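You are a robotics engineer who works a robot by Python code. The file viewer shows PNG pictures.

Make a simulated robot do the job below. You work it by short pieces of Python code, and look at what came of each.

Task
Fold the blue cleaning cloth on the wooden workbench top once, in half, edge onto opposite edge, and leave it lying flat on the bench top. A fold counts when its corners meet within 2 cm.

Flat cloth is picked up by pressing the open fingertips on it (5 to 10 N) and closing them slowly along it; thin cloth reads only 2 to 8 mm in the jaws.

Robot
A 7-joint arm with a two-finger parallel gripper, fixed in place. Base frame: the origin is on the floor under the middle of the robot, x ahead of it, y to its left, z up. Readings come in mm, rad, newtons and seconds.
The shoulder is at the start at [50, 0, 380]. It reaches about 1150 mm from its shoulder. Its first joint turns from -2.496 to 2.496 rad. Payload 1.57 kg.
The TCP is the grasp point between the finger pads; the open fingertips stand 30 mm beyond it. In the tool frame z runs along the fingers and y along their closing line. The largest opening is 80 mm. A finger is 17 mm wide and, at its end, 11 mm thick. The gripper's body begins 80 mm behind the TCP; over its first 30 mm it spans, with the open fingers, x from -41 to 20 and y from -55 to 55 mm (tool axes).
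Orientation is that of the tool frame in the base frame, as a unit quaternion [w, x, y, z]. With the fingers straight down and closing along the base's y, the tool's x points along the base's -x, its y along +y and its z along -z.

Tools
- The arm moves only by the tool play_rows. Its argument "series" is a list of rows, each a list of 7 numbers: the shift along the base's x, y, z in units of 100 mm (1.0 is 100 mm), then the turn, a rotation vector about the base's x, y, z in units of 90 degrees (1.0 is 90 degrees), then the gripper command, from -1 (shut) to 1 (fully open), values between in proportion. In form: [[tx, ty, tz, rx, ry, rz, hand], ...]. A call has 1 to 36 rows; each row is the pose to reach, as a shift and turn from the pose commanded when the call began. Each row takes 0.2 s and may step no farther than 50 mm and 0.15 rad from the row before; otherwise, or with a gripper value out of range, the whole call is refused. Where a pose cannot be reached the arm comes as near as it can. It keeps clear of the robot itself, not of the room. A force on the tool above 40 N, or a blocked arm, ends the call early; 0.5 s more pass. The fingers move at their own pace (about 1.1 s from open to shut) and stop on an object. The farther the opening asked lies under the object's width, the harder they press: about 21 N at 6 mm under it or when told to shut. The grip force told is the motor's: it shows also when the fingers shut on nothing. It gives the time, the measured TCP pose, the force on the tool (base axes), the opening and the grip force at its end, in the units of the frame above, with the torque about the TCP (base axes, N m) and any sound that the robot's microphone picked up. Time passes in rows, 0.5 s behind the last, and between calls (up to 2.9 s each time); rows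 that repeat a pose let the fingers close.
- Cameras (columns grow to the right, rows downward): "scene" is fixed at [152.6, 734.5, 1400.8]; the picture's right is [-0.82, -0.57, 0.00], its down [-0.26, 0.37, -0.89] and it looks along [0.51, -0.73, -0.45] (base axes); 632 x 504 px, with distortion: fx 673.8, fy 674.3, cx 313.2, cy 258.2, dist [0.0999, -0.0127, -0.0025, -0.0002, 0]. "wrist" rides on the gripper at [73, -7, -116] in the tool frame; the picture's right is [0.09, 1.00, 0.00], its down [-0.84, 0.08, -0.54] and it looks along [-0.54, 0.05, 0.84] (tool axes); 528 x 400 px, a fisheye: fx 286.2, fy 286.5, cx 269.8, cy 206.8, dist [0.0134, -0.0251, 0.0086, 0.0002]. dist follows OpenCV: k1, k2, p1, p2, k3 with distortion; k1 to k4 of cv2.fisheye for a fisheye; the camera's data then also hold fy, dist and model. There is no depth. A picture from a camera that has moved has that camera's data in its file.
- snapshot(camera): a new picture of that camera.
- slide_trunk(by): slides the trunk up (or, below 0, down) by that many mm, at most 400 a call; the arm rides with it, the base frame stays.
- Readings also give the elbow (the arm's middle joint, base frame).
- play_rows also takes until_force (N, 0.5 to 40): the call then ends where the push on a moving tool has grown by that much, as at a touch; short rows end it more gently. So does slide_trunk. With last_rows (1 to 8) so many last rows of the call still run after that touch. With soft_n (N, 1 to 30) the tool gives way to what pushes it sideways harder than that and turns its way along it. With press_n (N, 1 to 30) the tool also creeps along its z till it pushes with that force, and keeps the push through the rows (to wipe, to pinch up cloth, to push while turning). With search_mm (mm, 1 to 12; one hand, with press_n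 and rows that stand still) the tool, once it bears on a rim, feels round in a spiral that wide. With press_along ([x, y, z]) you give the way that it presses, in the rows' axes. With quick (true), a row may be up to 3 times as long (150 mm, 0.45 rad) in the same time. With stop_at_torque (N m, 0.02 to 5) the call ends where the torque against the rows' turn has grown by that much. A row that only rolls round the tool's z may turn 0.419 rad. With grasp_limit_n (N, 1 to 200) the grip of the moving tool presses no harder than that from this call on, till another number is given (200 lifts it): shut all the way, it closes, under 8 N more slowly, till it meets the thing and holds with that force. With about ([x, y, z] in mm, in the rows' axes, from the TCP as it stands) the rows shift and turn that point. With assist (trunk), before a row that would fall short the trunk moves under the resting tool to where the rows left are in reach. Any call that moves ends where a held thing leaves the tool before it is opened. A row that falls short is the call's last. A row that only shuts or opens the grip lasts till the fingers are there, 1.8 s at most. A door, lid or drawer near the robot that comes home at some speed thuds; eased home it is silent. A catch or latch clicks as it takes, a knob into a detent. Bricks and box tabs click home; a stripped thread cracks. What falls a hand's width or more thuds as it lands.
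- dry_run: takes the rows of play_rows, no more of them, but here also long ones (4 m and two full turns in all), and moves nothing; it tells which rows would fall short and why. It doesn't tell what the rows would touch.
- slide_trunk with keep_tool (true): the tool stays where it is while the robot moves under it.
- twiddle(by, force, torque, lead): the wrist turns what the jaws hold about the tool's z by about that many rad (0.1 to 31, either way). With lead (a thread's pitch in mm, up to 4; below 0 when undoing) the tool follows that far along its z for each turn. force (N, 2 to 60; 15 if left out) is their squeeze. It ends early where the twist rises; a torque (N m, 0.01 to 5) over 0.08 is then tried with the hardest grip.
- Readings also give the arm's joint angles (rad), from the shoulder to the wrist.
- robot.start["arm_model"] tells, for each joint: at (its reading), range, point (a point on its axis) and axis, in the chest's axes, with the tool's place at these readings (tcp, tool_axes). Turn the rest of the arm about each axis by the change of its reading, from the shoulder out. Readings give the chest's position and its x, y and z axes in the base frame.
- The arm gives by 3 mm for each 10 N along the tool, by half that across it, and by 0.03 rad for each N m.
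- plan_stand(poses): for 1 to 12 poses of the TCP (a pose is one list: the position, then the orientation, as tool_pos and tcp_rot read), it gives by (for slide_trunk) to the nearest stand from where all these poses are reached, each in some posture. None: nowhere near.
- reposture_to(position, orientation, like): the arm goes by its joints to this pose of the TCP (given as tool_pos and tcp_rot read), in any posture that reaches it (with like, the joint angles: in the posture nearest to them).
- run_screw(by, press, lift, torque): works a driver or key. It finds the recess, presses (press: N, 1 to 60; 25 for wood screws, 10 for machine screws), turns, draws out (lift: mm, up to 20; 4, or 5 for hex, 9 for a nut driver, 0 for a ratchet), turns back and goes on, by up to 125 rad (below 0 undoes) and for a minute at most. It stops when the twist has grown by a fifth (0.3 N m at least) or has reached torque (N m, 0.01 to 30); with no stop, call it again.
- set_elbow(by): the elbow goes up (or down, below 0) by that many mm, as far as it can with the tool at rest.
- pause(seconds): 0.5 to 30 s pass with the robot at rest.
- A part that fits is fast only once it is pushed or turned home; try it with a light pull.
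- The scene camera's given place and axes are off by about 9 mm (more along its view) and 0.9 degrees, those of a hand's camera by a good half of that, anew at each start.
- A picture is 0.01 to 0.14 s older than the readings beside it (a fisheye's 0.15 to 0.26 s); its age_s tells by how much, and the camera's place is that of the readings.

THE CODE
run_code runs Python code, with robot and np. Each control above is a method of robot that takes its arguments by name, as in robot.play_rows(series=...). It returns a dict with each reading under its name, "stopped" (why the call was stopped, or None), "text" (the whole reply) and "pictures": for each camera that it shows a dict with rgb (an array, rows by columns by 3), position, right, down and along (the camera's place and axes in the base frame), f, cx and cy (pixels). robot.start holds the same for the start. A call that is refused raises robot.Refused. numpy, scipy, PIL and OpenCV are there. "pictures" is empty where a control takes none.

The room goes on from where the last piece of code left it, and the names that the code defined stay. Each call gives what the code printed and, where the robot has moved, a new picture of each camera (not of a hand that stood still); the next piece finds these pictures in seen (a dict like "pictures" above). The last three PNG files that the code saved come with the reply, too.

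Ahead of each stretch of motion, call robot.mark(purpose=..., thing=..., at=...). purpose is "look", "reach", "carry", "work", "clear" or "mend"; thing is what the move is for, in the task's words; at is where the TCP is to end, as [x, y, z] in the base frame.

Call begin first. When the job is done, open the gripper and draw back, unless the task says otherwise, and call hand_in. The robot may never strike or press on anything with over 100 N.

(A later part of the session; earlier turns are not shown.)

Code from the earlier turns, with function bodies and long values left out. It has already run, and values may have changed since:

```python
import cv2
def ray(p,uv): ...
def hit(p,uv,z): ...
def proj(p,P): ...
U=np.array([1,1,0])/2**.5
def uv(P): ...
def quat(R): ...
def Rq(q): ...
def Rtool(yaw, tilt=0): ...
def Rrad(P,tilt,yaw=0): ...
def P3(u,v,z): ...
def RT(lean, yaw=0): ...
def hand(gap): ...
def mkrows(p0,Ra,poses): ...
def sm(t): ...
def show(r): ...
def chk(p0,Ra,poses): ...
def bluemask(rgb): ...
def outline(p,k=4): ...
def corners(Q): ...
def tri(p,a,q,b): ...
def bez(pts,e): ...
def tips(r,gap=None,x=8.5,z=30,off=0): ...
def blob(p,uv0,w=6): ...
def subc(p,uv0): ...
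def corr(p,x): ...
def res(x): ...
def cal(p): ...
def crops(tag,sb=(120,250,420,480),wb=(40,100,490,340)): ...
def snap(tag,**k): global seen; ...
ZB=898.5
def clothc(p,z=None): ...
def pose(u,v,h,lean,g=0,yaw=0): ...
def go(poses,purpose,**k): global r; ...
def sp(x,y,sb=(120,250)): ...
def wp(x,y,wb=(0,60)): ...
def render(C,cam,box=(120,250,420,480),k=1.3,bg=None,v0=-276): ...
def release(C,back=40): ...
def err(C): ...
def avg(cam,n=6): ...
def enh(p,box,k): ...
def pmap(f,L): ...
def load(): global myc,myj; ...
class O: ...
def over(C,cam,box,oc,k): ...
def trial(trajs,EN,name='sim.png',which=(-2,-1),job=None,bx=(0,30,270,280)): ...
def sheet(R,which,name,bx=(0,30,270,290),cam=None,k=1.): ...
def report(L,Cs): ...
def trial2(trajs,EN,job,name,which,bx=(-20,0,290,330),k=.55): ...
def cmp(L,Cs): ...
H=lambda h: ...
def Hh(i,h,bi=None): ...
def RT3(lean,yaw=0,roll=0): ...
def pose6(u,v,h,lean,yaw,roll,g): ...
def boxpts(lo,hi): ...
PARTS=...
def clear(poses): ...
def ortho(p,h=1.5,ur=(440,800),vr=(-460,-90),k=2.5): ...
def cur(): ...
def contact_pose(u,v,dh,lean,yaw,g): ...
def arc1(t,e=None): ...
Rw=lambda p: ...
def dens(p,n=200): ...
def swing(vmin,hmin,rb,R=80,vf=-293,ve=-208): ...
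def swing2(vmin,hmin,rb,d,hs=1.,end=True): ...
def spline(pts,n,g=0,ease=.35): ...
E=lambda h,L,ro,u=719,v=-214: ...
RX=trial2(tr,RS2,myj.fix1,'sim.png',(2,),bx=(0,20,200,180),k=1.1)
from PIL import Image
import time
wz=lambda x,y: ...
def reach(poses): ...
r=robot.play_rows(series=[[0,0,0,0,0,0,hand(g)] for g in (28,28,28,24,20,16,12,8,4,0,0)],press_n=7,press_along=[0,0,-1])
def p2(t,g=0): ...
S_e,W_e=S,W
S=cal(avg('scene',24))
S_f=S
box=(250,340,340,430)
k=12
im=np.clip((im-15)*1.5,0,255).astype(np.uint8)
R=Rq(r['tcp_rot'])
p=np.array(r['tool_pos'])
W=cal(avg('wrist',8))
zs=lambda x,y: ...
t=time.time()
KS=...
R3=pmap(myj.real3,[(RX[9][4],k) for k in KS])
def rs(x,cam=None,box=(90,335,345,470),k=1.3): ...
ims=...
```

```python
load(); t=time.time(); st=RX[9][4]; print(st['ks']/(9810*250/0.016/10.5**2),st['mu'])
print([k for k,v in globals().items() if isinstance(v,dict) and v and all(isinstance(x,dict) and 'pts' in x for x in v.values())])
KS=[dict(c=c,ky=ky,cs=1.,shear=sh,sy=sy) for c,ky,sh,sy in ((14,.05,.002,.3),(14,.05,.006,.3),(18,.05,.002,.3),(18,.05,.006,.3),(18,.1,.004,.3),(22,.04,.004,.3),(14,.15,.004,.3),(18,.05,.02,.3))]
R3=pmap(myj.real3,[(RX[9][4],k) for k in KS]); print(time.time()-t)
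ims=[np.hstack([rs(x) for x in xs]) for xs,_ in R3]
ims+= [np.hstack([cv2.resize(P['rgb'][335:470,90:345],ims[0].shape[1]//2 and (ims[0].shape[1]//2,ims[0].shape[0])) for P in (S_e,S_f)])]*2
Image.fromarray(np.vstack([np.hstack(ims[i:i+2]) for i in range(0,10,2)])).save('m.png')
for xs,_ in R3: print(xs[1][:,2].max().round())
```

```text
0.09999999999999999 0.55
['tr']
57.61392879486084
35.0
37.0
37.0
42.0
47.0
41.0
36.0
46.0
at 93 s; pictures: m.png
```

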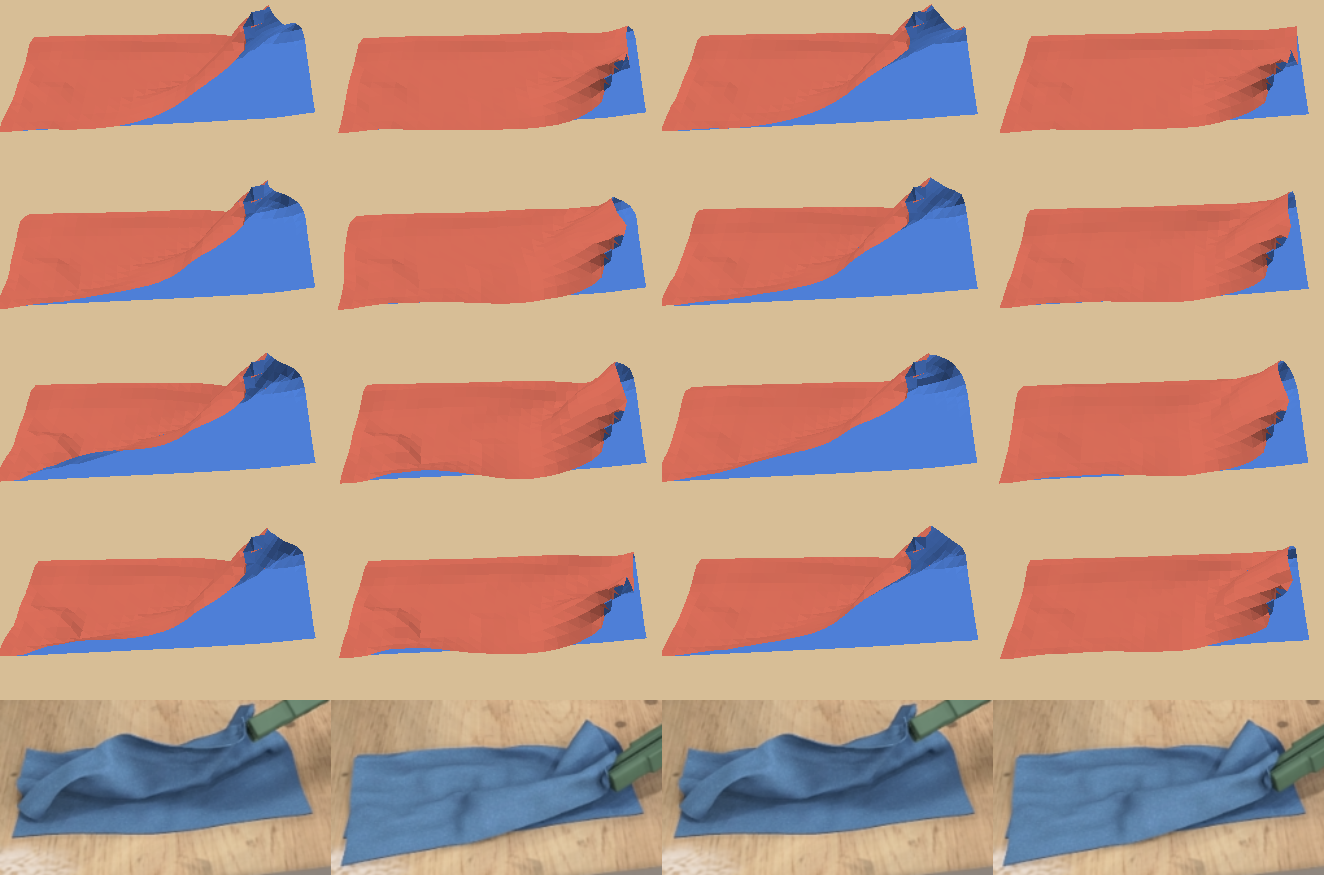

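```python
open('myj.py','a').write('''

def lean_loop(a):
    C,tg=a; C=mk(C); N=C.N; row=np.arange((N-1)*N+5,(N-1)*N+16); k=row[C.x[row,2].argmax()]
    k=(N-1)*N+10; f0=C.fix; x0=C.x[f0].copy(); p0=C.x[k].copy(); C.fix=np.r_[f0,k]; R=RR(*C.g6[3:]); bx=myc.fbox(C.g6[:3],R); tg=np.array(tg,float)+[0,276,-1.5]
    C.run(.6,lambda t:(np.r_[x0,[p0+(tg-p0)*min(1,1.3*t)]],bx)); C.fix=f0; move6(C,[C.g6],.4); return C.__dict__
def seq(a):
    C,p=a; C=mk(C); xs=[]; off=[0,276,-1.5,0,0,0]
    for pts,T in p['segs']:
        move6(C,[np.array(q,float)+off for q in pts],T); xs.append(C.x.copy())
    while len(xs)<2: xs.append(C.x.copy())
    e1=errT(C); release6(C,d=p.get('out',(-40,-15,5)),gap=p.get('og',12)); xs.append(C.x.copy())
    return e1,errT(C),C.cor()[[0,2]].copy(),xs,C.__dict__
''')
load(); t=time.time()
L3=pmap(myj.lean_loop,[(R3[i][1],(556,-240,49)) for i in (2,4,5,6)])
def trial3(trajs,EN,job,name,which,k=.85,box=(90,335,345,470)):
    jobs=[(C,p) for C in EN for p in trajs.values()]; t=time.time(); R=pmap(job,jobs); n=len(trajs); rows=[]
    for i in range(len(EN)):
        for j,kk in enumerate(trajs):
            e1,e2,nc,xs=R[i*n+j][:4]; print(i,kk.ljust(8),e1,e2,nc[:,:2].ravel(),xs[-1][:,2].max().round())
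        rows.append(np.hstack([np.vstack([rs(R[i*n+j][3][w],k=k,box=box) for w in which]) for j in range(n)]))
    Image.fromarray(np.vstack(rows)).save(name); print(time.time()-t); return R
Image.fromarray(np.vstack([np.hstack([rs(L3[i+j]['x'],k=2) for j in (0,1)]) for i in (0,2)])).save('m0.png')
F=(536,-193,23,79,26,-172)
T={'rel':dict(segs=[]),
 'A50':dict(segs=[([(543,-220,32,79,15,-172),(556,-250,35,79,5,-172)],.8),([(543,-220,28,79,15,-172),F],.8)]),
 'A70':dict(segs=[([(543,-220,32,79,15,-172),(556,-250,35,79,5,-172),(568,-268,35,79,0,-172)],.9),([(556,-250,30,79,5,-172),(543,-220,28,79,15,-172),F],.9)]),
 'Alow':dict(segs=[([(543,-220,23,79,15,-172),(554,-250,22,79,5,-172)],.8),([(543,-220,23,79,15,-172),F],.8)]),
 'Ahi':dict(segs=[([(545,-215,50,79,15,-172),(565,-255,55,79,5,-172),(562,-260,25,79,5,-172)],1.),([(543,-220,23,79,15,-172),F],.8)])}
R4=trial3(T,L3[:3],myj.seq,'m.png',[0,1,2],k=.95)
```

```text
0 rel      [  2.1   9.6   4.   26.3 -15.4  32.2] [5.3 9.4 4.  7.  0.5 7.5] [766.8  91.5 515.5 111.3] 9.0
0 A50      [  2.7   9.1   4.   25.3 -16.   31.2] [ 4.3  8.3  4.   5.6 -4.1  6.4] [766.7  91.5 515.5 111.7] 8.0
0 A70      [  2.5   8.6   4.   25.3 -16.   31.2] [ 4.4  7.7  4.1  5.6 -3.4  5.9] [766.7  91.5 515.5 111.7] 8.0
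0 Alow     [  3.1   8.8   4.   25.3 -15.9  31.2] [ 4.9  8.2  4.   6.4 -5.   6.2] [766.7  91.5 515.5 111.8] 9.0
0 Ahi      [  3.2   8.4   4.   25.3 -16.   31.2] [ 4.7  7.8  4.1  5.9 -3.6  6.1] [766.7  91.5 515.5 111.9] 9.0
1 rel      [  0.5   7.6   3.9  26.5 -16.2  32.2] [ 3.8  6.4  3.7  9.4 10.4  9.2] [766.8  91.4 515.5 112.7] 19.0
1 A50      [  0.6   6.9   3.8  25.5 -16.5  31.2] [ 3.6  6.   3.7  9.4  8.4 10.2] [766.8  91.4 515.5 112.7] 19.0
1 A70      [  0.9   6.5   3.9  25.5 -16.5  31.2] [4.1 5.6 3.8 9.9 8.9 9.8] [766.8  91.4 515.5 112.6] 19.0
1 Alow     [  0.7   6.5   3.9  25.5 -16.5  31.2] [ 3.7  5.7  3.8  9.5  7.6 10.4] [766.8  91.4 515.5 112.7] 20.0
1 Ahi      [  1.5   6.4   3.9  25.5 -16.4  31.2] [ 4.3  5.5  3.8 10.   9.2  8.6] [766.8  91.4 515.5 112.5] 19.0
2 rel      [  2.7   7.9   4.3  26.4 -15.3  32.2] [7.5 6.4 4.4 9.2 2.9 6.6] [766.8  91.4 515.4 111.6] 24.0
2 A50      [  4.1   4.9   4.6  25.4 -15.   31.2] [  7.7   4.3   4.6   9.8 -11.3   7.9] [766.7  91.5 515.4 111.5] 24.0
2 A70      [  4.3   3.6   4.6  25.4 -14.7  31.2] [  8.    3.3   4.6  10.1 -11.9   7.5] [766.7  91.5 515.4 111.4] 24.0
2 Alow     [  4.1   4.9   4.6  25.4 -15.1  31.2] [ 8.1  4.3  4.5 10.3 -9.7  8.2] [766.7  91.5 515.4 111.7] 25.0
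2 Ahi      [  4.5   4.1   4.6  25.4 -14.9  31.2] [ 8.7  3.5  4.6 10.8 -9.6  8.4] [766.7  91.5 515.4 111.5] 24.0
92.74755954742432
at 93 s; pictures: m0.png, m.png
```

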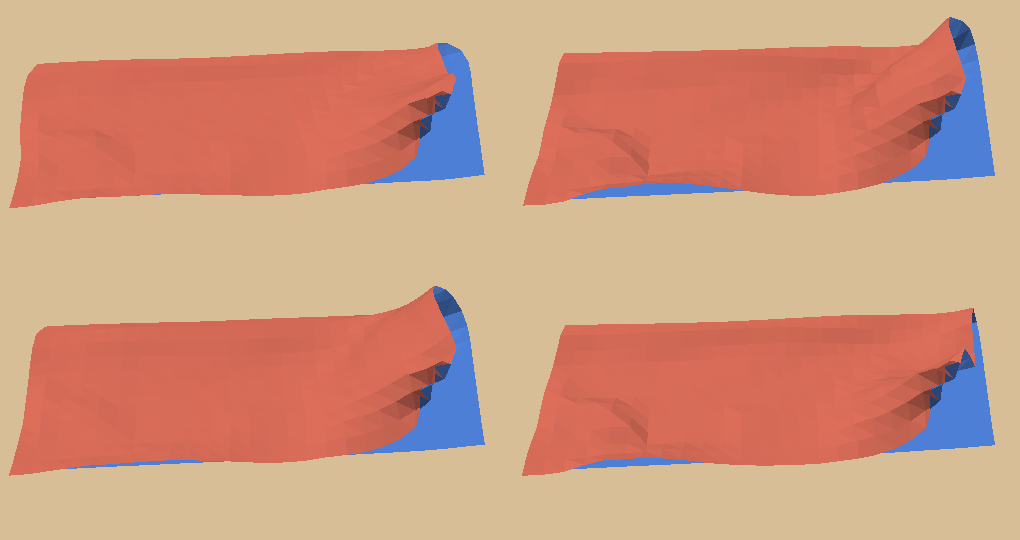

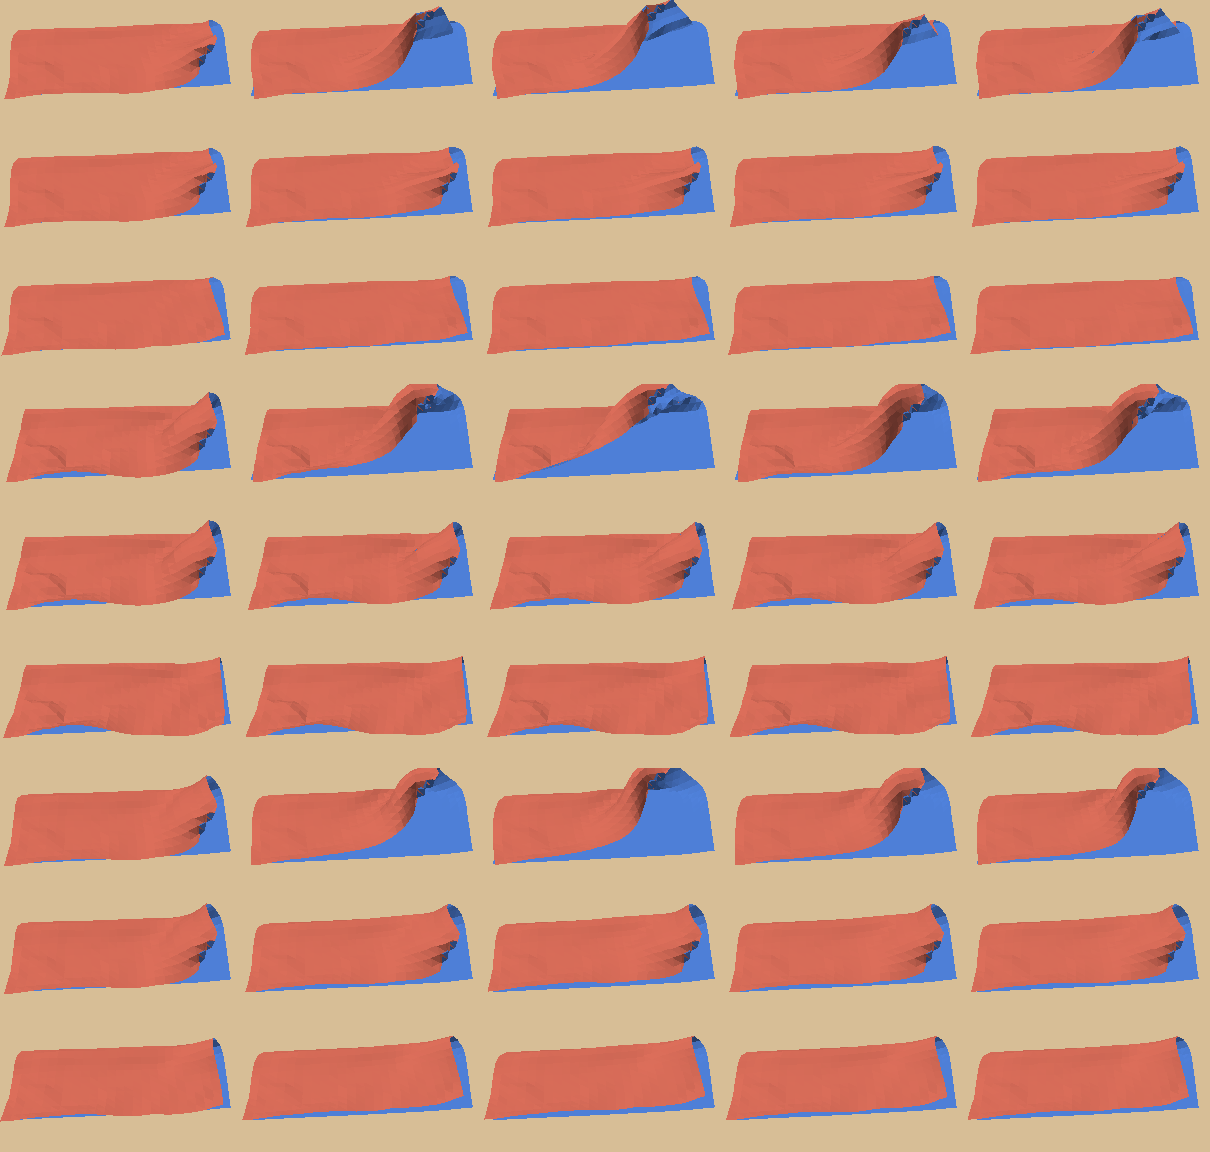

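```python
s1=cur(); print(s1)
a=np.radians(20); back=np.array([-np.cos(a),-np.sin(a)*.3,0])
e=np.array([536,-184.5,23.])
poses=[pose6(*(s1+(e-s1)*t),79,26,-172,0) for t in (.5,1)]
poses+=[pose6(*e,79,26,-172,14)]*4
poses+=[pose6(*(e+back*46*sm(t)+[0,0,4*sm(t)]),79,26,-172,14) for t in np.linspace(0,1,8)[1:]]
if clear(poses)>10: go(poses,'clear')
D=snap('g',sb=(70,300,370,480),wb=(0,100,528,300))
```

```text
[ 537.3 -192.3   24.4]
room {'flask': (222, 'body'), 'pot': (324, 'body'), 'bench': (13, 'body'), 'scale': (90, 'body')}
max step 9.293426659847269 0.006275024791523765
t: 96.5
tool_pos: [473.0, 194.8, 928.1]
tcp_rot: [0.493, -0.401, 0.656, 0.407]
contact_force: [-0.2, 0.2, -0.3]
wrist_torque: [-0.01, -0.02, -0.01]
finger_gap: 13.8
grip_force: 0.0
joint angles: [-0.276, -0.073, 0.548, 0.456, 0.145, 0.264, -1.096]
elbow: [192.2, -178.1, 960.9]
joints allow a turn about the tool's z of: [4.712, -2.094]
trunk travel left (down, up): [-200.0, 10.0]
chest position: [-0.1, 0.5, 564.7]
chest axes: [[1.0, 0.0, -0.0005], [0.0, 1.0, -0.0004], [0.0005, 0.0004, 1.0]]
uvz [[ 472.2 -196.7  928.1]] stopped None
grip pt [[ 491.7 -187.2   25.6]]
at 96 s; pictures: scene, wrist, s_g.png, w_g.png
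```

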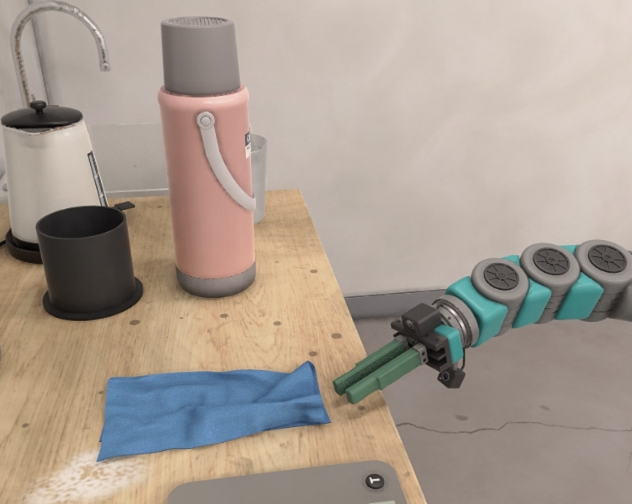

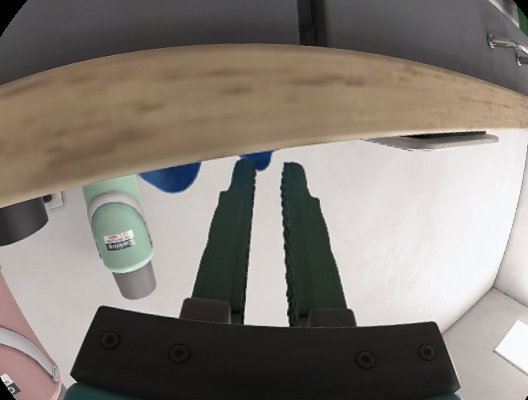

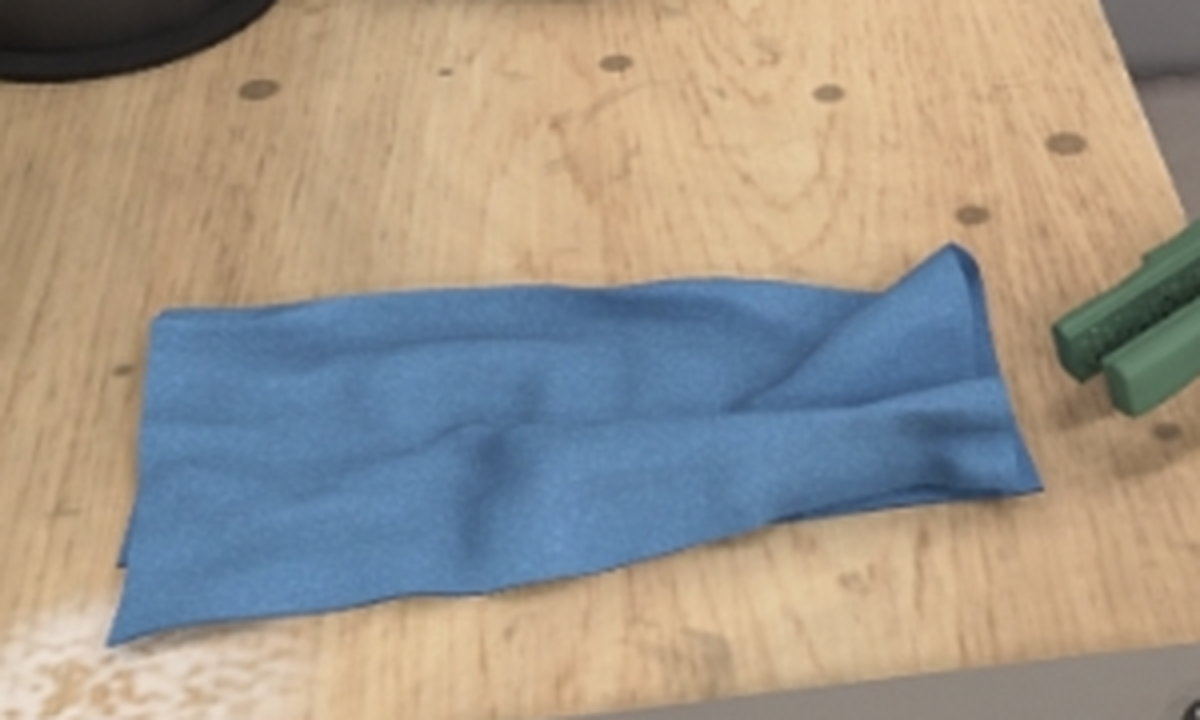

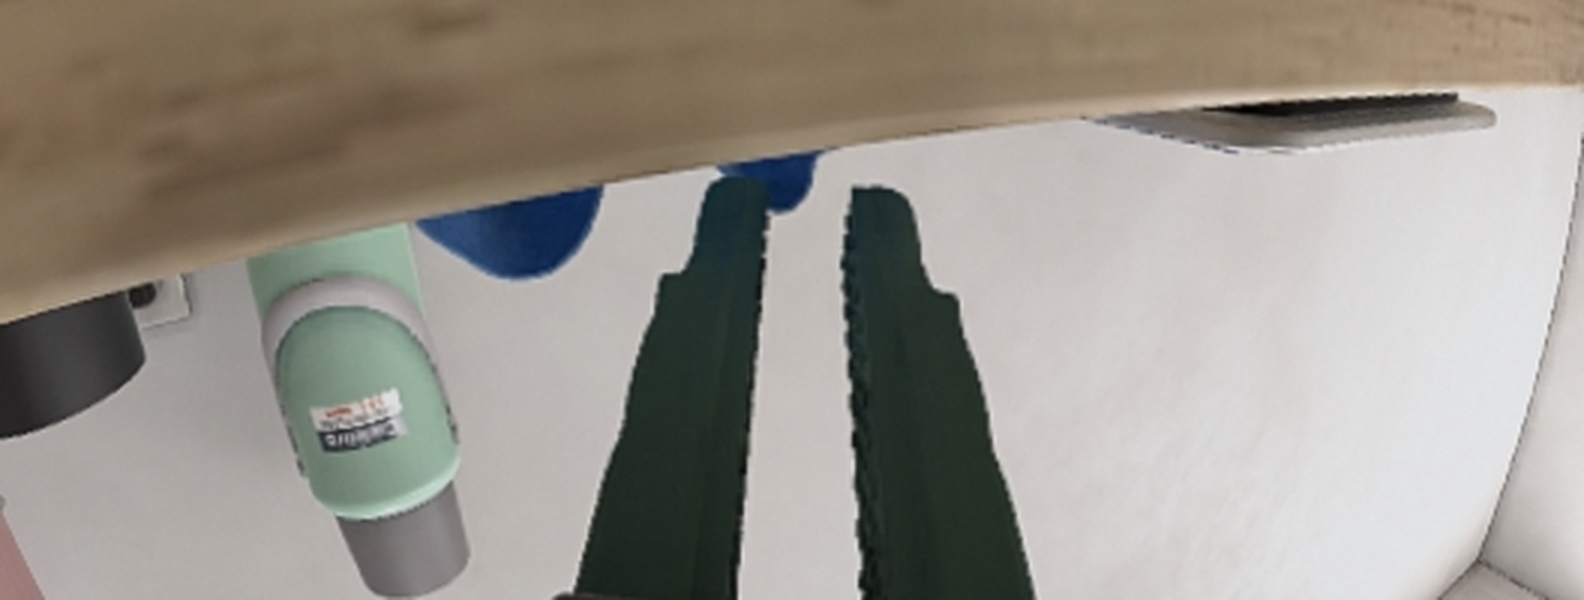

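```python
S=cal(avg('scene',24)); W=cal(avg('wrist',8)); S_g,W_g=S,W
box=(250,345,340,435); k=12
im=np.array(Image.fromarray(S['rgb']).crop(box).resize((90*k,90*k),Image.LANCZOS)).astype(float); im=np.clip((im-15)*1.5,0,255).astype(np.uint8)
Image.fromarray(im).save('z.png')
Image.fromarray(ortho(S,ur=(480,800),vr=(-370,-110),k=3.5)).save('o.png')
Image.fromarray(enh(S,(90,345,340,470),5)).save('e2.png')
sb=(70,300); wb=(0,100)
print(uv(W['position'])-[0,0,ZB])
print('loop',tri(S,sp(953,243,sb),W,wp(510,280,wb))-[0,0,ZB])
print('hump',tri(S,sp(998,377,sb),W,wp(780,212,wb))-[0,0,ZB])
for nm,xy,h in (('fartip',(106,646),2),('FL',(118,566),1.5),('NL',(1043,490),1.5),('neartip',(1026,492),4)):
    print(nm,uv(hit(S,[sp(*xy,sb)],ZB+h)))
```

```text
[[ 359.4 -247.2  -17.6]]
loop [[ 531.  -236.4   35.1]
 [ 531.2 -236.    34.5]]
hump [[ 527.3 -177.4   30.9]
 [ 527.3 -176.6   29.9]]
fartip [[ 764.1 -144.   900.5]]
FL [[ 765.1 -174.5  900. ]]
NL [[ 516.8 -163.6  900. ]]
neartip [[ 522.2 -160.6  902.5]]
at 96 s; pictures: z.png, o.png, e2.png
```

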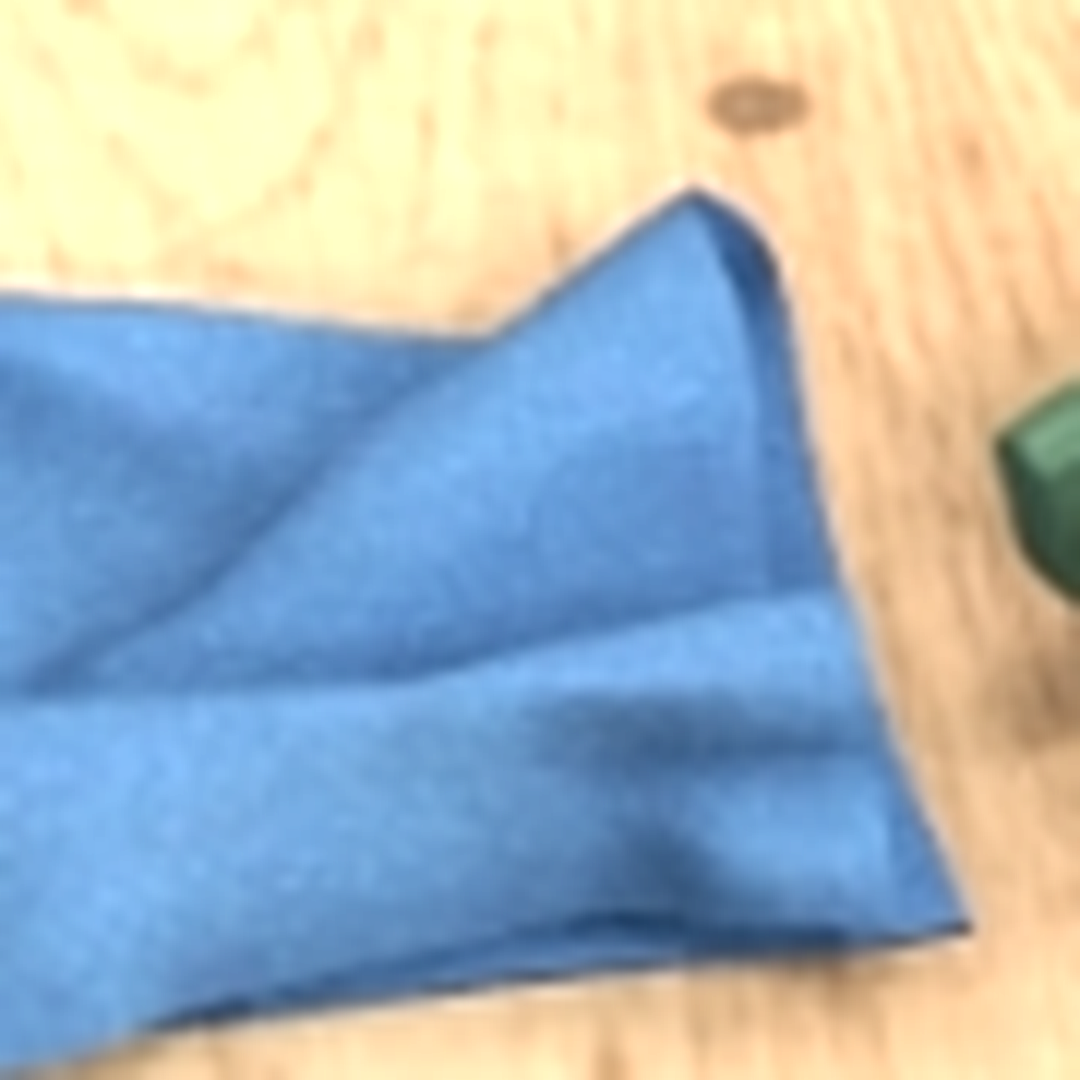

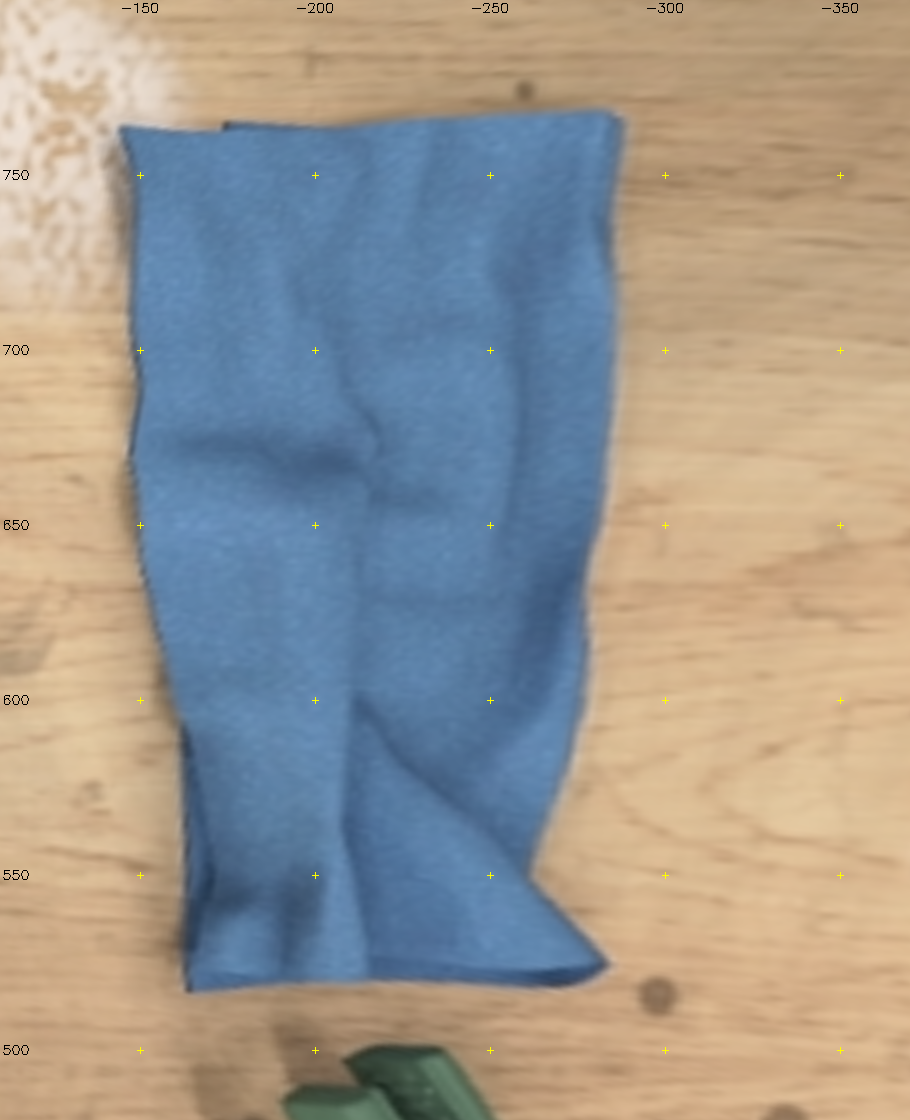

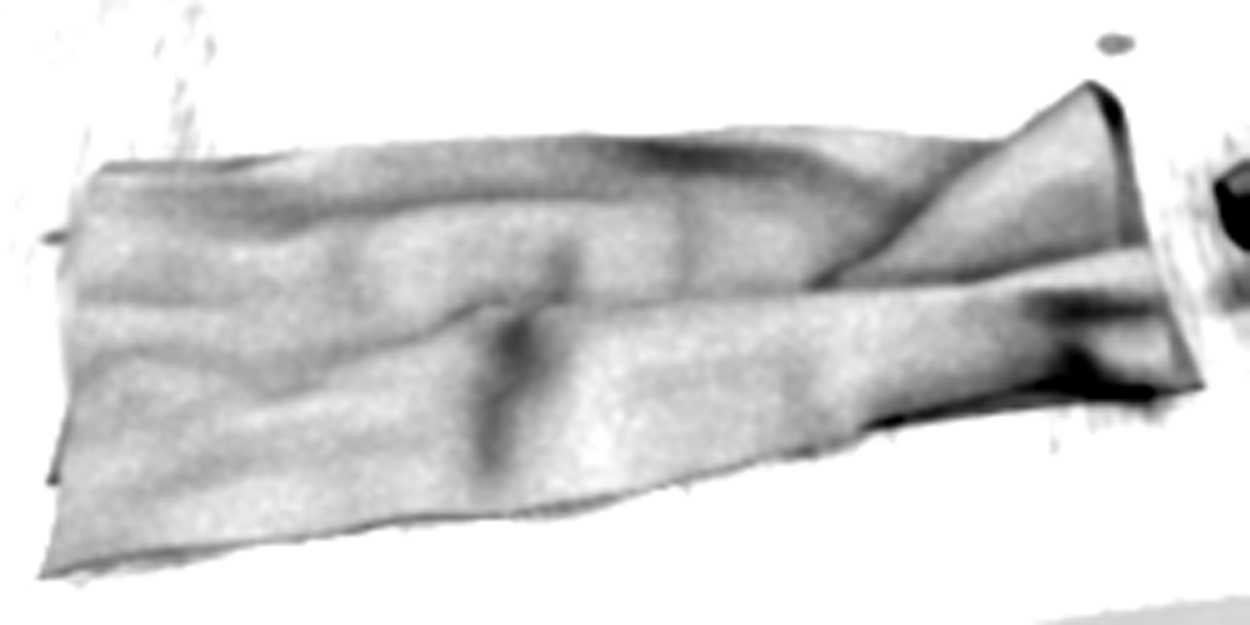

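```python
def hitu(p,pix,u):
    d=ray(p,[pix])[0]; o=np.array(p['position']); t=(u-o@U)/(d@U); return uv(o+t*d)[0]-[0,0,ZB]
for xy in [(415,220),(450,250),(490,274),(525,280),(560,266),(590,232),(603,190),(718,168),(780,212),(808,192),(822,152)]:
    print(xy,hitu(W,wp(*xy,wb),524).round(),hitu(W,wp(*xy,wb),531).round())
zs=lambda x,y:(250+(x+.5)/12-.5,345+(y+.5)/12-.5)
for nm,xy in dict(peak=(695,190),l1=(735,280),l2=(760,420),l3=(768,585),r1=(775,255),r2=(800,400),hump=(835,590),h2=(880,750),tip=(890,870),tip2=(850,935),notch=(490,340),apex=(40,690)).items():
    print(nm,[tuple(int(round(x)) for x in uv(hit(S,[zs(*xy)],ZB+h))[0][:2]) for h in (2,10,20,30,35)])
Image.fromarray(np.clip(W['rgb'][135:205,125:295].astype(float)*1.6,0,255).astype(np.uint8)[::-1,::-1]).resize((1360,560),Image.LANCZOS).save('z.png')
```

```text
(415, 220) [ 524. -253.   17.] [ 531. -253.   18.]
(450, 250) [ 524. -247.   24.] [ 531. -247.   26.]
(490, 274) [ 524. -240.   30.] [ 531. -240.   32.]
(525, 280) [ 524. -233.   33.] [ 531. -233.   35.]
(560, 266) [ 524. -226.   32.] [ 531. -225.   34.]
(590, 232) [ 524. -219.   26.] [ 531. -218.   28.]
(603, 190) [ 524. -215.   18.] [ 531. -214.   19.]
(718, 168) [ 524. -191.   17.] [ 531. -189.   19.]
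(780, 212) [ 524. -178.   29.] [ 531. -175.   31.]
(808, 192) [ 524. -171.   26.] [ 531. -168.   27.]
(822, 152) [ 524. -167.   17.] [ 531. -164.   19.]
peak [(524, -283), (526, -272), (528, -257), (530, -243), (531, -236)]
l1 [(523, -266), (524, -255), (527, -242), (529, -228), (530, -221)]
l2 [(524, -242), (526, -232), (528, -218), (530, -205), (531, -199)]
l3 [(527, -216), (529, -206), (531, -193), (533, -180), (534, -174)]
r1 [(518, -270), (520, -259), (522, -245), (524, -231), (525, -224)]
r2 [(519, -245), (521, -234), (523, -221), (526, -208), (527, -201)]
hump [(521, -214), (523, -204), (525, -191), (527, -179), (528, -172)]
h2 [(521, -190), (522, -180), (525, -168), (527, -155), (528, -149)]
tip [(523, -172), (524, -163), (527, -151), (529, -139), (530, -133)]
tip2 [(528, -164), (530, -155), (532, -143), (534, -131), (535, -125)]
notch [(549, -260), (551, -249), (552, -236), (554, -222), (555, -215)]
apex [(599, -211), (600, -201), (600, -188), (601, -176), (601, -170)]
at 96 s; pictures: z.png
```

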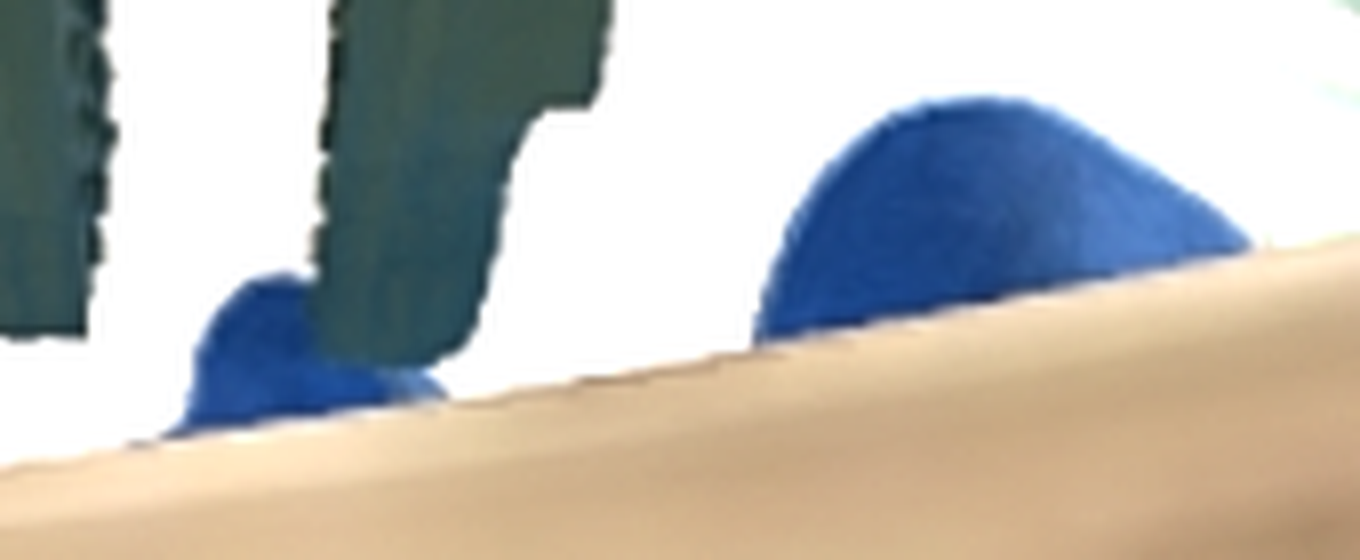

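```python
PARTS0=dict(PARTS)
PARTS['body']=np.r_[boxpts((-41,-55,-110),(20,55,-80)),boxpts((-41,-55,-135),(30,55,-110))]
def fpose(u,v,h,lean,yaw,roll,g,side=1):
    R=RT3(lean,yaw,roll); return (P3(u,v,ZB+h)-R@np.array([0,side*(g/2+5.5),30]),R,g)
def fcur(side=1):
    R=Rq(r['tcp_rot']); return uv(np.array(r['tool_pos'])+R@np.array([0,side*(r['finger_gap']/2+5.5),30]))[0]-[0,0,ZB]
print(fcur(1),fcur(-1))
for L in (80,82,84):
  for q in [(508,-238,18,L,12),(548,-230,15,L,12),(551,-252,15,L,6),(553,-270,15,L,0)]:
    print(q,end=' '); clear([fpose(*q,-180,40)])
from scipy.interpolate import PchipInterpolator
def fspl(pts,n,side=1,ease=.35):
    pts=np.array(pts,float); l=np.r_[0,np.cumsum(np.linalg.norm(np.diff(pts[:,:6],axis=0),axis=1))]; l/=l[-1]
    cs=PchipInterpolator(l,pts); t=np.linspace(0,1,n+1)[1:]; t=(1-ease)*t+ease*sm(t); return [fpose(*q,side) for q in cs(t)]
f0=fcur(1)
poses=fspl([(*f0,79,26,-172,14),(499,-218,22,80,17,-177,40),(508,-238,17,81,12,-180,40),(525,-235.5,16,81,12,-180,40),(547,-231,15,81,12,-180,40)],14)
clear(poses); print(reach(poses))
```

```text
[ 493.6 -172.6   25.8] [ 503.8 -195.    22.4]
(508, -238, 18, 80, 12) room {'flask': (204, 'fing'), 'pot': (315, 'fing'), 'bench': (18, 'fing'), 'scale': (142, 'body')}
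(548, -230, 15, 80, 12) room {'flask': (190, 'fing'), 'pot': (285, 'fing'), 'bench': (14, 'body'), 'scale': (134, 'body')}
(551, -252, 15, 80, 6) room {'flask': (176, 'fing'), 'pot': (279, 'fing'), 'bench': (14, 'body'), 'scale': (145, 'body')}
(553, -270, 15, 80, 0) room {'flask': (167, 'fing'), 'pot': (277, 'fing'), 'bench': (14, 'body'), 'scale': (152, 'body')}
(508, -238, 18, 82, 12) room {'flask': (204, 'fing'), 'pot': (316, 'fing'), 'bench': (16, 'fing'), 'scale': (143, 'body')}
(548, -230, 15, 82, 12) room {'flask': (190, 'fing'), 'pot': (285, 'fing'), 'bench': (11, 'body'), 'scale': (135, 'body')}
(551, -252, 15, 82, 6) room {'flask': (176, 'fing'), 'pot': (279, 'fing'), 'bench': (11, 'body'), 'scale': (145, 'body')}
(553, -270, 15, 82, 0) room {'flask': (167, 'fing'), 'pot': (277, 'fing'), 'bench': (11, 'body'), 'scale': (152, 'body')}
(508, -238, 18, 84, 12) room {'flask': (204, 'fing'), 'pot': (316, 'fing'), 'bench': (14, 'fing'), 'scale': (143, 'body')}
(548, -230, 15, 84, 12) room {'flask': (190, 'fing'), 'pot': (286, 'fing'), 'bench': (7, 'body'), 'scale': (135, 'body')}
(551, -252, 15, 84, 6) room {'flask': (176, 'fing'), 'pot': (280, 'fing'), 'bench': (7, 'body'), 'scale': (146, 'body')}
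(553, -270, 15, 84, 0) room {'flask': (167, 'fing'), 'pot': (278, 'fing'), 'bench': (7, 'body'), 'scale': (152, 'body')}
room {'flask': (189, 'fing'), 'pot': (285, 'fing'), 'bench': (12, 'body'), 'scale': (99, 'body')}
every row is in reach
at 96 s; pictures: scene, wrist
```

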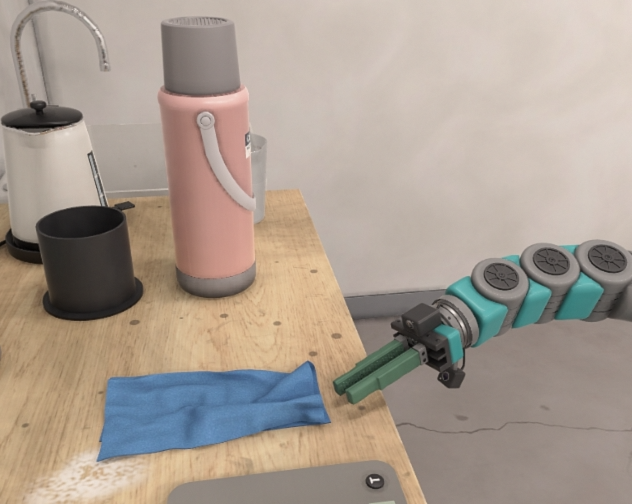

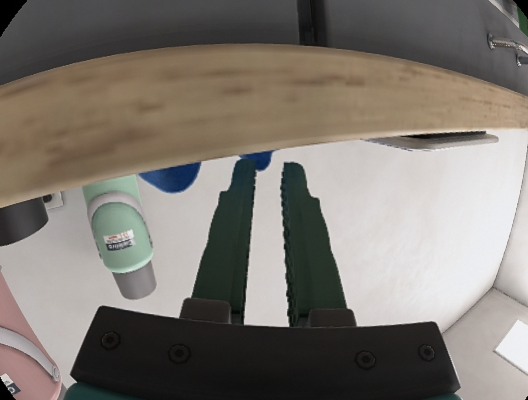

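```python
if clear(poses)>10: go(poses,'mend')
print(fcur(1))
D=snap('h',sb=(220,320,380,440),wb=(130,100,400,260))
```

```text
room {'flask': (189, 'fing'), 'pot': (285, 'fing'), 'bench': (12, 'body'), 'scale': (99, 'body')}
max step 9.681445264087982 0.04478881627631741
t: 99.5
tool_pos: [557.1, 184.3, 920.4]
tcp_rot: [0.57, -0.363, 0.67, 0.308]
contact_force: [0.8, 0.1, 0.5]
wrist_torque: [-0.02, 0.0, 0.01]
finger_gap: 39.9
grip_force: 0.1
joint angles: [-0.332, -0.052, 0.538, 0.452, 0.086, 0.164, -1.169]
elbow: [222.1, -164.1, 958.1]
joints allow a turn about the tool's z of: [4.887, -2.094]
trunk travel left (down, up): [-200.0, 10.0]
chest position: [0.1, 0.6, 564.7]
chest axes: [[1.0, 0.0, -0.0009], [0.0, 1.0, -0.0005], [0.0009, 0.0005, 1.0]]
uvz [[ 524.2 -263.6  920.4]] stopped None
grip pt [[ 545.5 -259.2   18.4]]
[ 548.  -232.6   17. ]
at 100 s; pictures: scene, wrist, s_h.png, w_h.png
```

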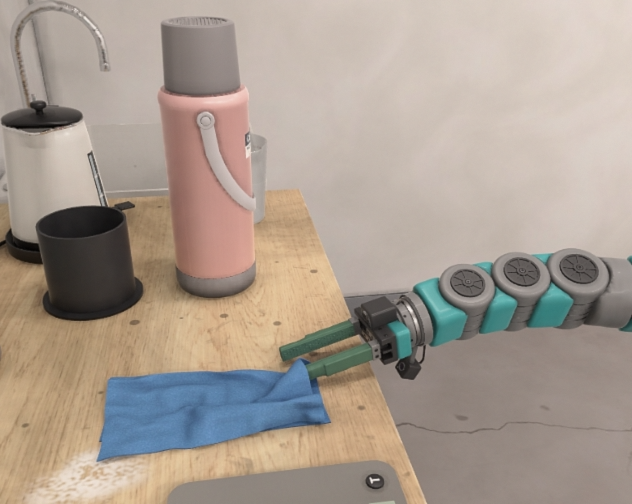

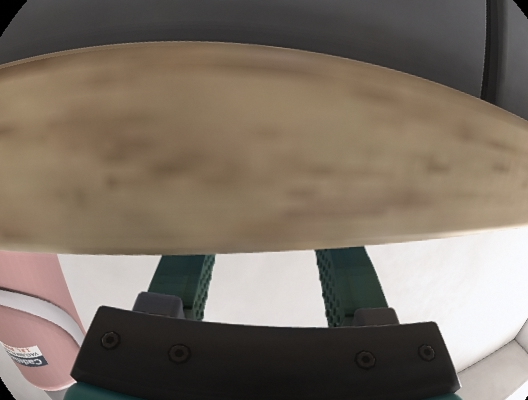

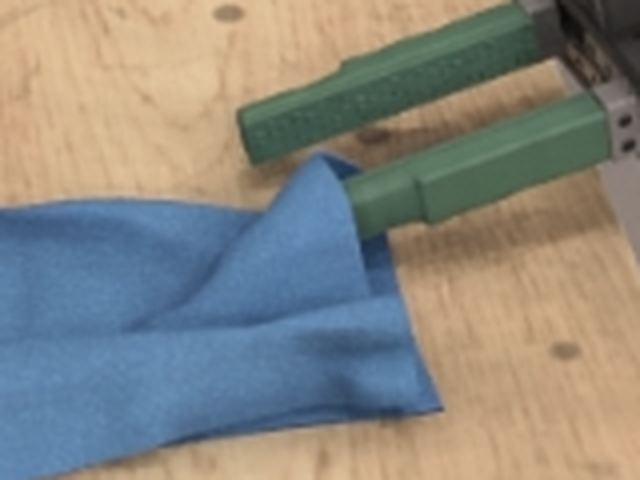

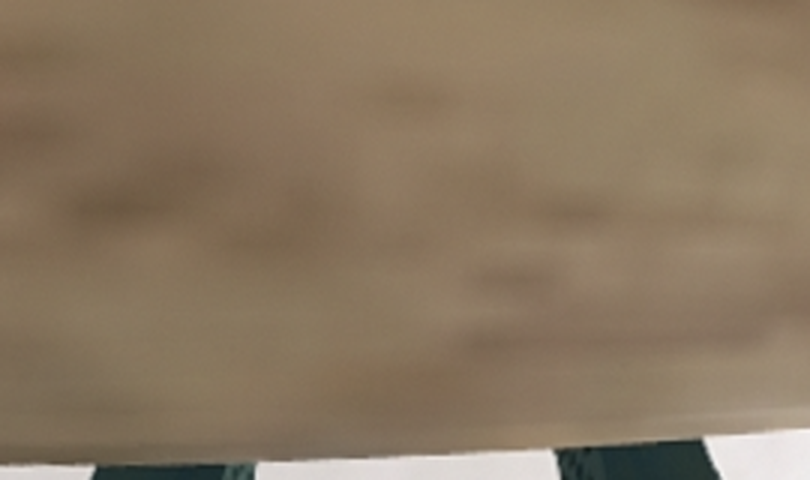

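```python
f0=fcur(1)
poses=fspl([(*f0,81,12,-180,40),(546,-250,14.5,81.5,8,-180,40),(545,-268,14,81.5,3,-180,40)],9)
if clear(poses)>8: go(poses,'mend')
print(fcur(1))
D=snap('i',sb=(70,300,370,480),wb=(130,100,400,260))
import os; os.remove('w_i.png')
```

```text
room {'flask': (169, 'fing'), 'pot': (281, 'fing'), 'bench': (10, 'body'), 'scale': (139, 'body')}
max step 4.2000356632104605 0.020973767889086992
t: 101.8
tool_pos: [574.9, 156.1, 916.0]
tcp_rot: [0.597, -0.31, 0.691, 0.265]
contact_force: [-0.5, 0.0, 0.4]
wrist_torque: [0.02, 0.04, -0.01]
finger_gap: 40.0
grip_force: 0.1
joint angles: [-0.253, -0.056, 0.525, 0.478, 0.086, 0.108, -1.138]
elbow: [204.0, -161.9, 960.2]
joints allow a turn about the tool's z of: [4.887, -2.443]
trunk travel left (down, up): [-200.0, 10.0]
chest position: [0.0, 0.5, 564.7]
chest axes: [[1.0, 0.0, -0.0007], [0.0, 1.0, -0.0004], [0.0007, 0.0004, 1.0]]
uvz [[ 516.9 -296.1  916. ]] stopped None
grip pt [[ 538.6 -295.    14.3]]
[ 545.1 -269.1   13. ]
at 102 s; pictures: scene, wrist, s_i.png
```

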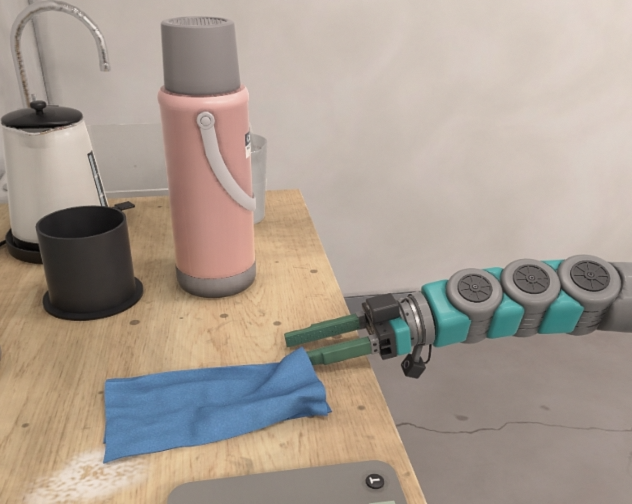

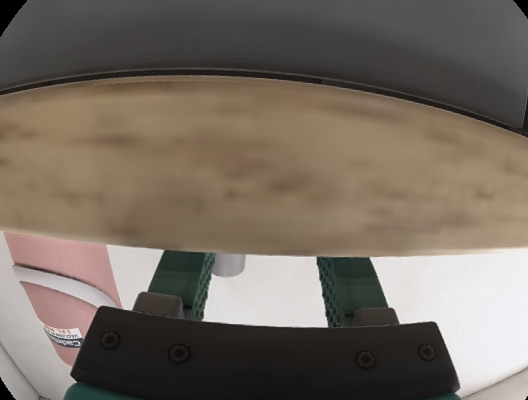

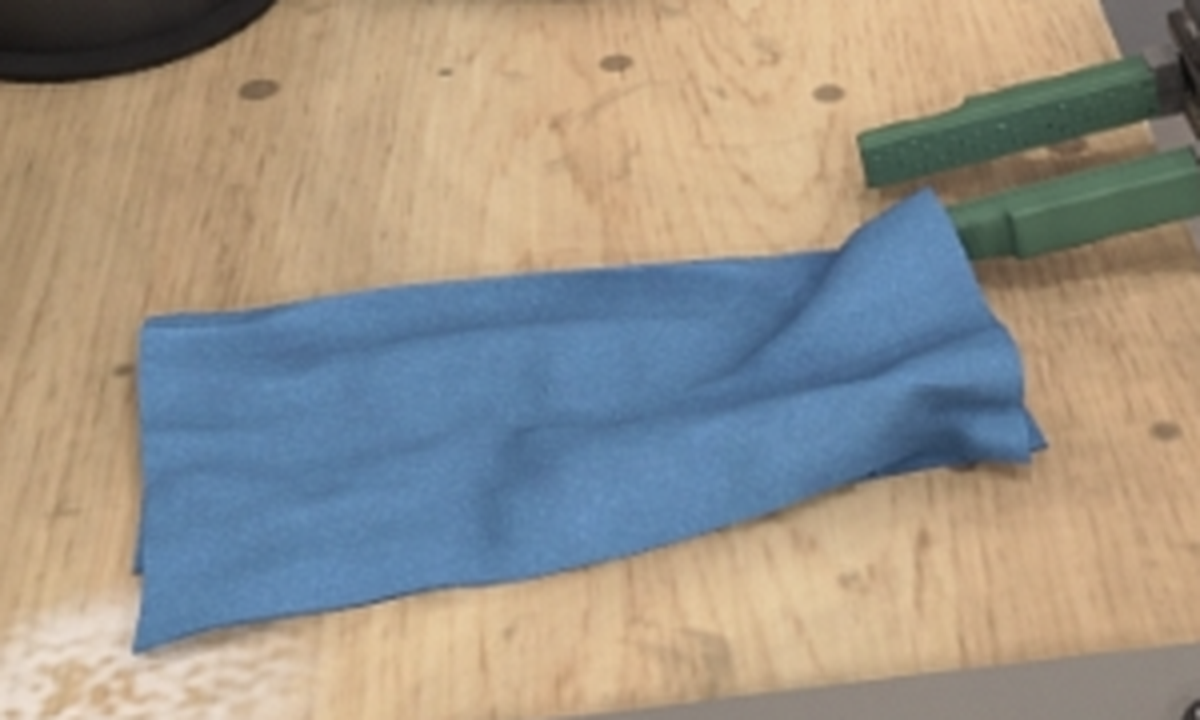

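```python
S=cal(avg('scene',24)); S_i=S
Image.fromarray(np.hstack([ortho(S_g,ur=(480,800),vr=(-350,-120),k=3),ortho(S,ur=(480,800),vr=(-350,-120),k=3)])).save('o.png')
box=(250,335,340,425); k=12
im=np.array(Image.fromarray(S['rgb']).crop(box).resize((90*k,90*k),Image.LANCZOS)).astype(float); im=np.clip((im-15)*1.5,0,255).astype(np.uint8)
Image.fromarray(im).save('z.png')
Image.fromarray(enh(S,(90,335,340,470),5)).save('e2.png')
for nm,xy,h in (('fartip',(133,653),3),('FL',(134,573),1.5),('NL',(1047,447),1.5),('neartip',(1030,461),10)):
    print(nm,uv(hit(S,[sp(*xy,sb)],ZB+h)))
```

```text
fartip [[ 756.8 -139.1  901.5]]
FL [[ 760.6 -171.   900. ]]
NL [[ 512.4 -181.4  900. ]]
neartip [[ 520.1 -166.1  908.5]]
at 102 s; pictures: o.png, z.png, e2.png
```

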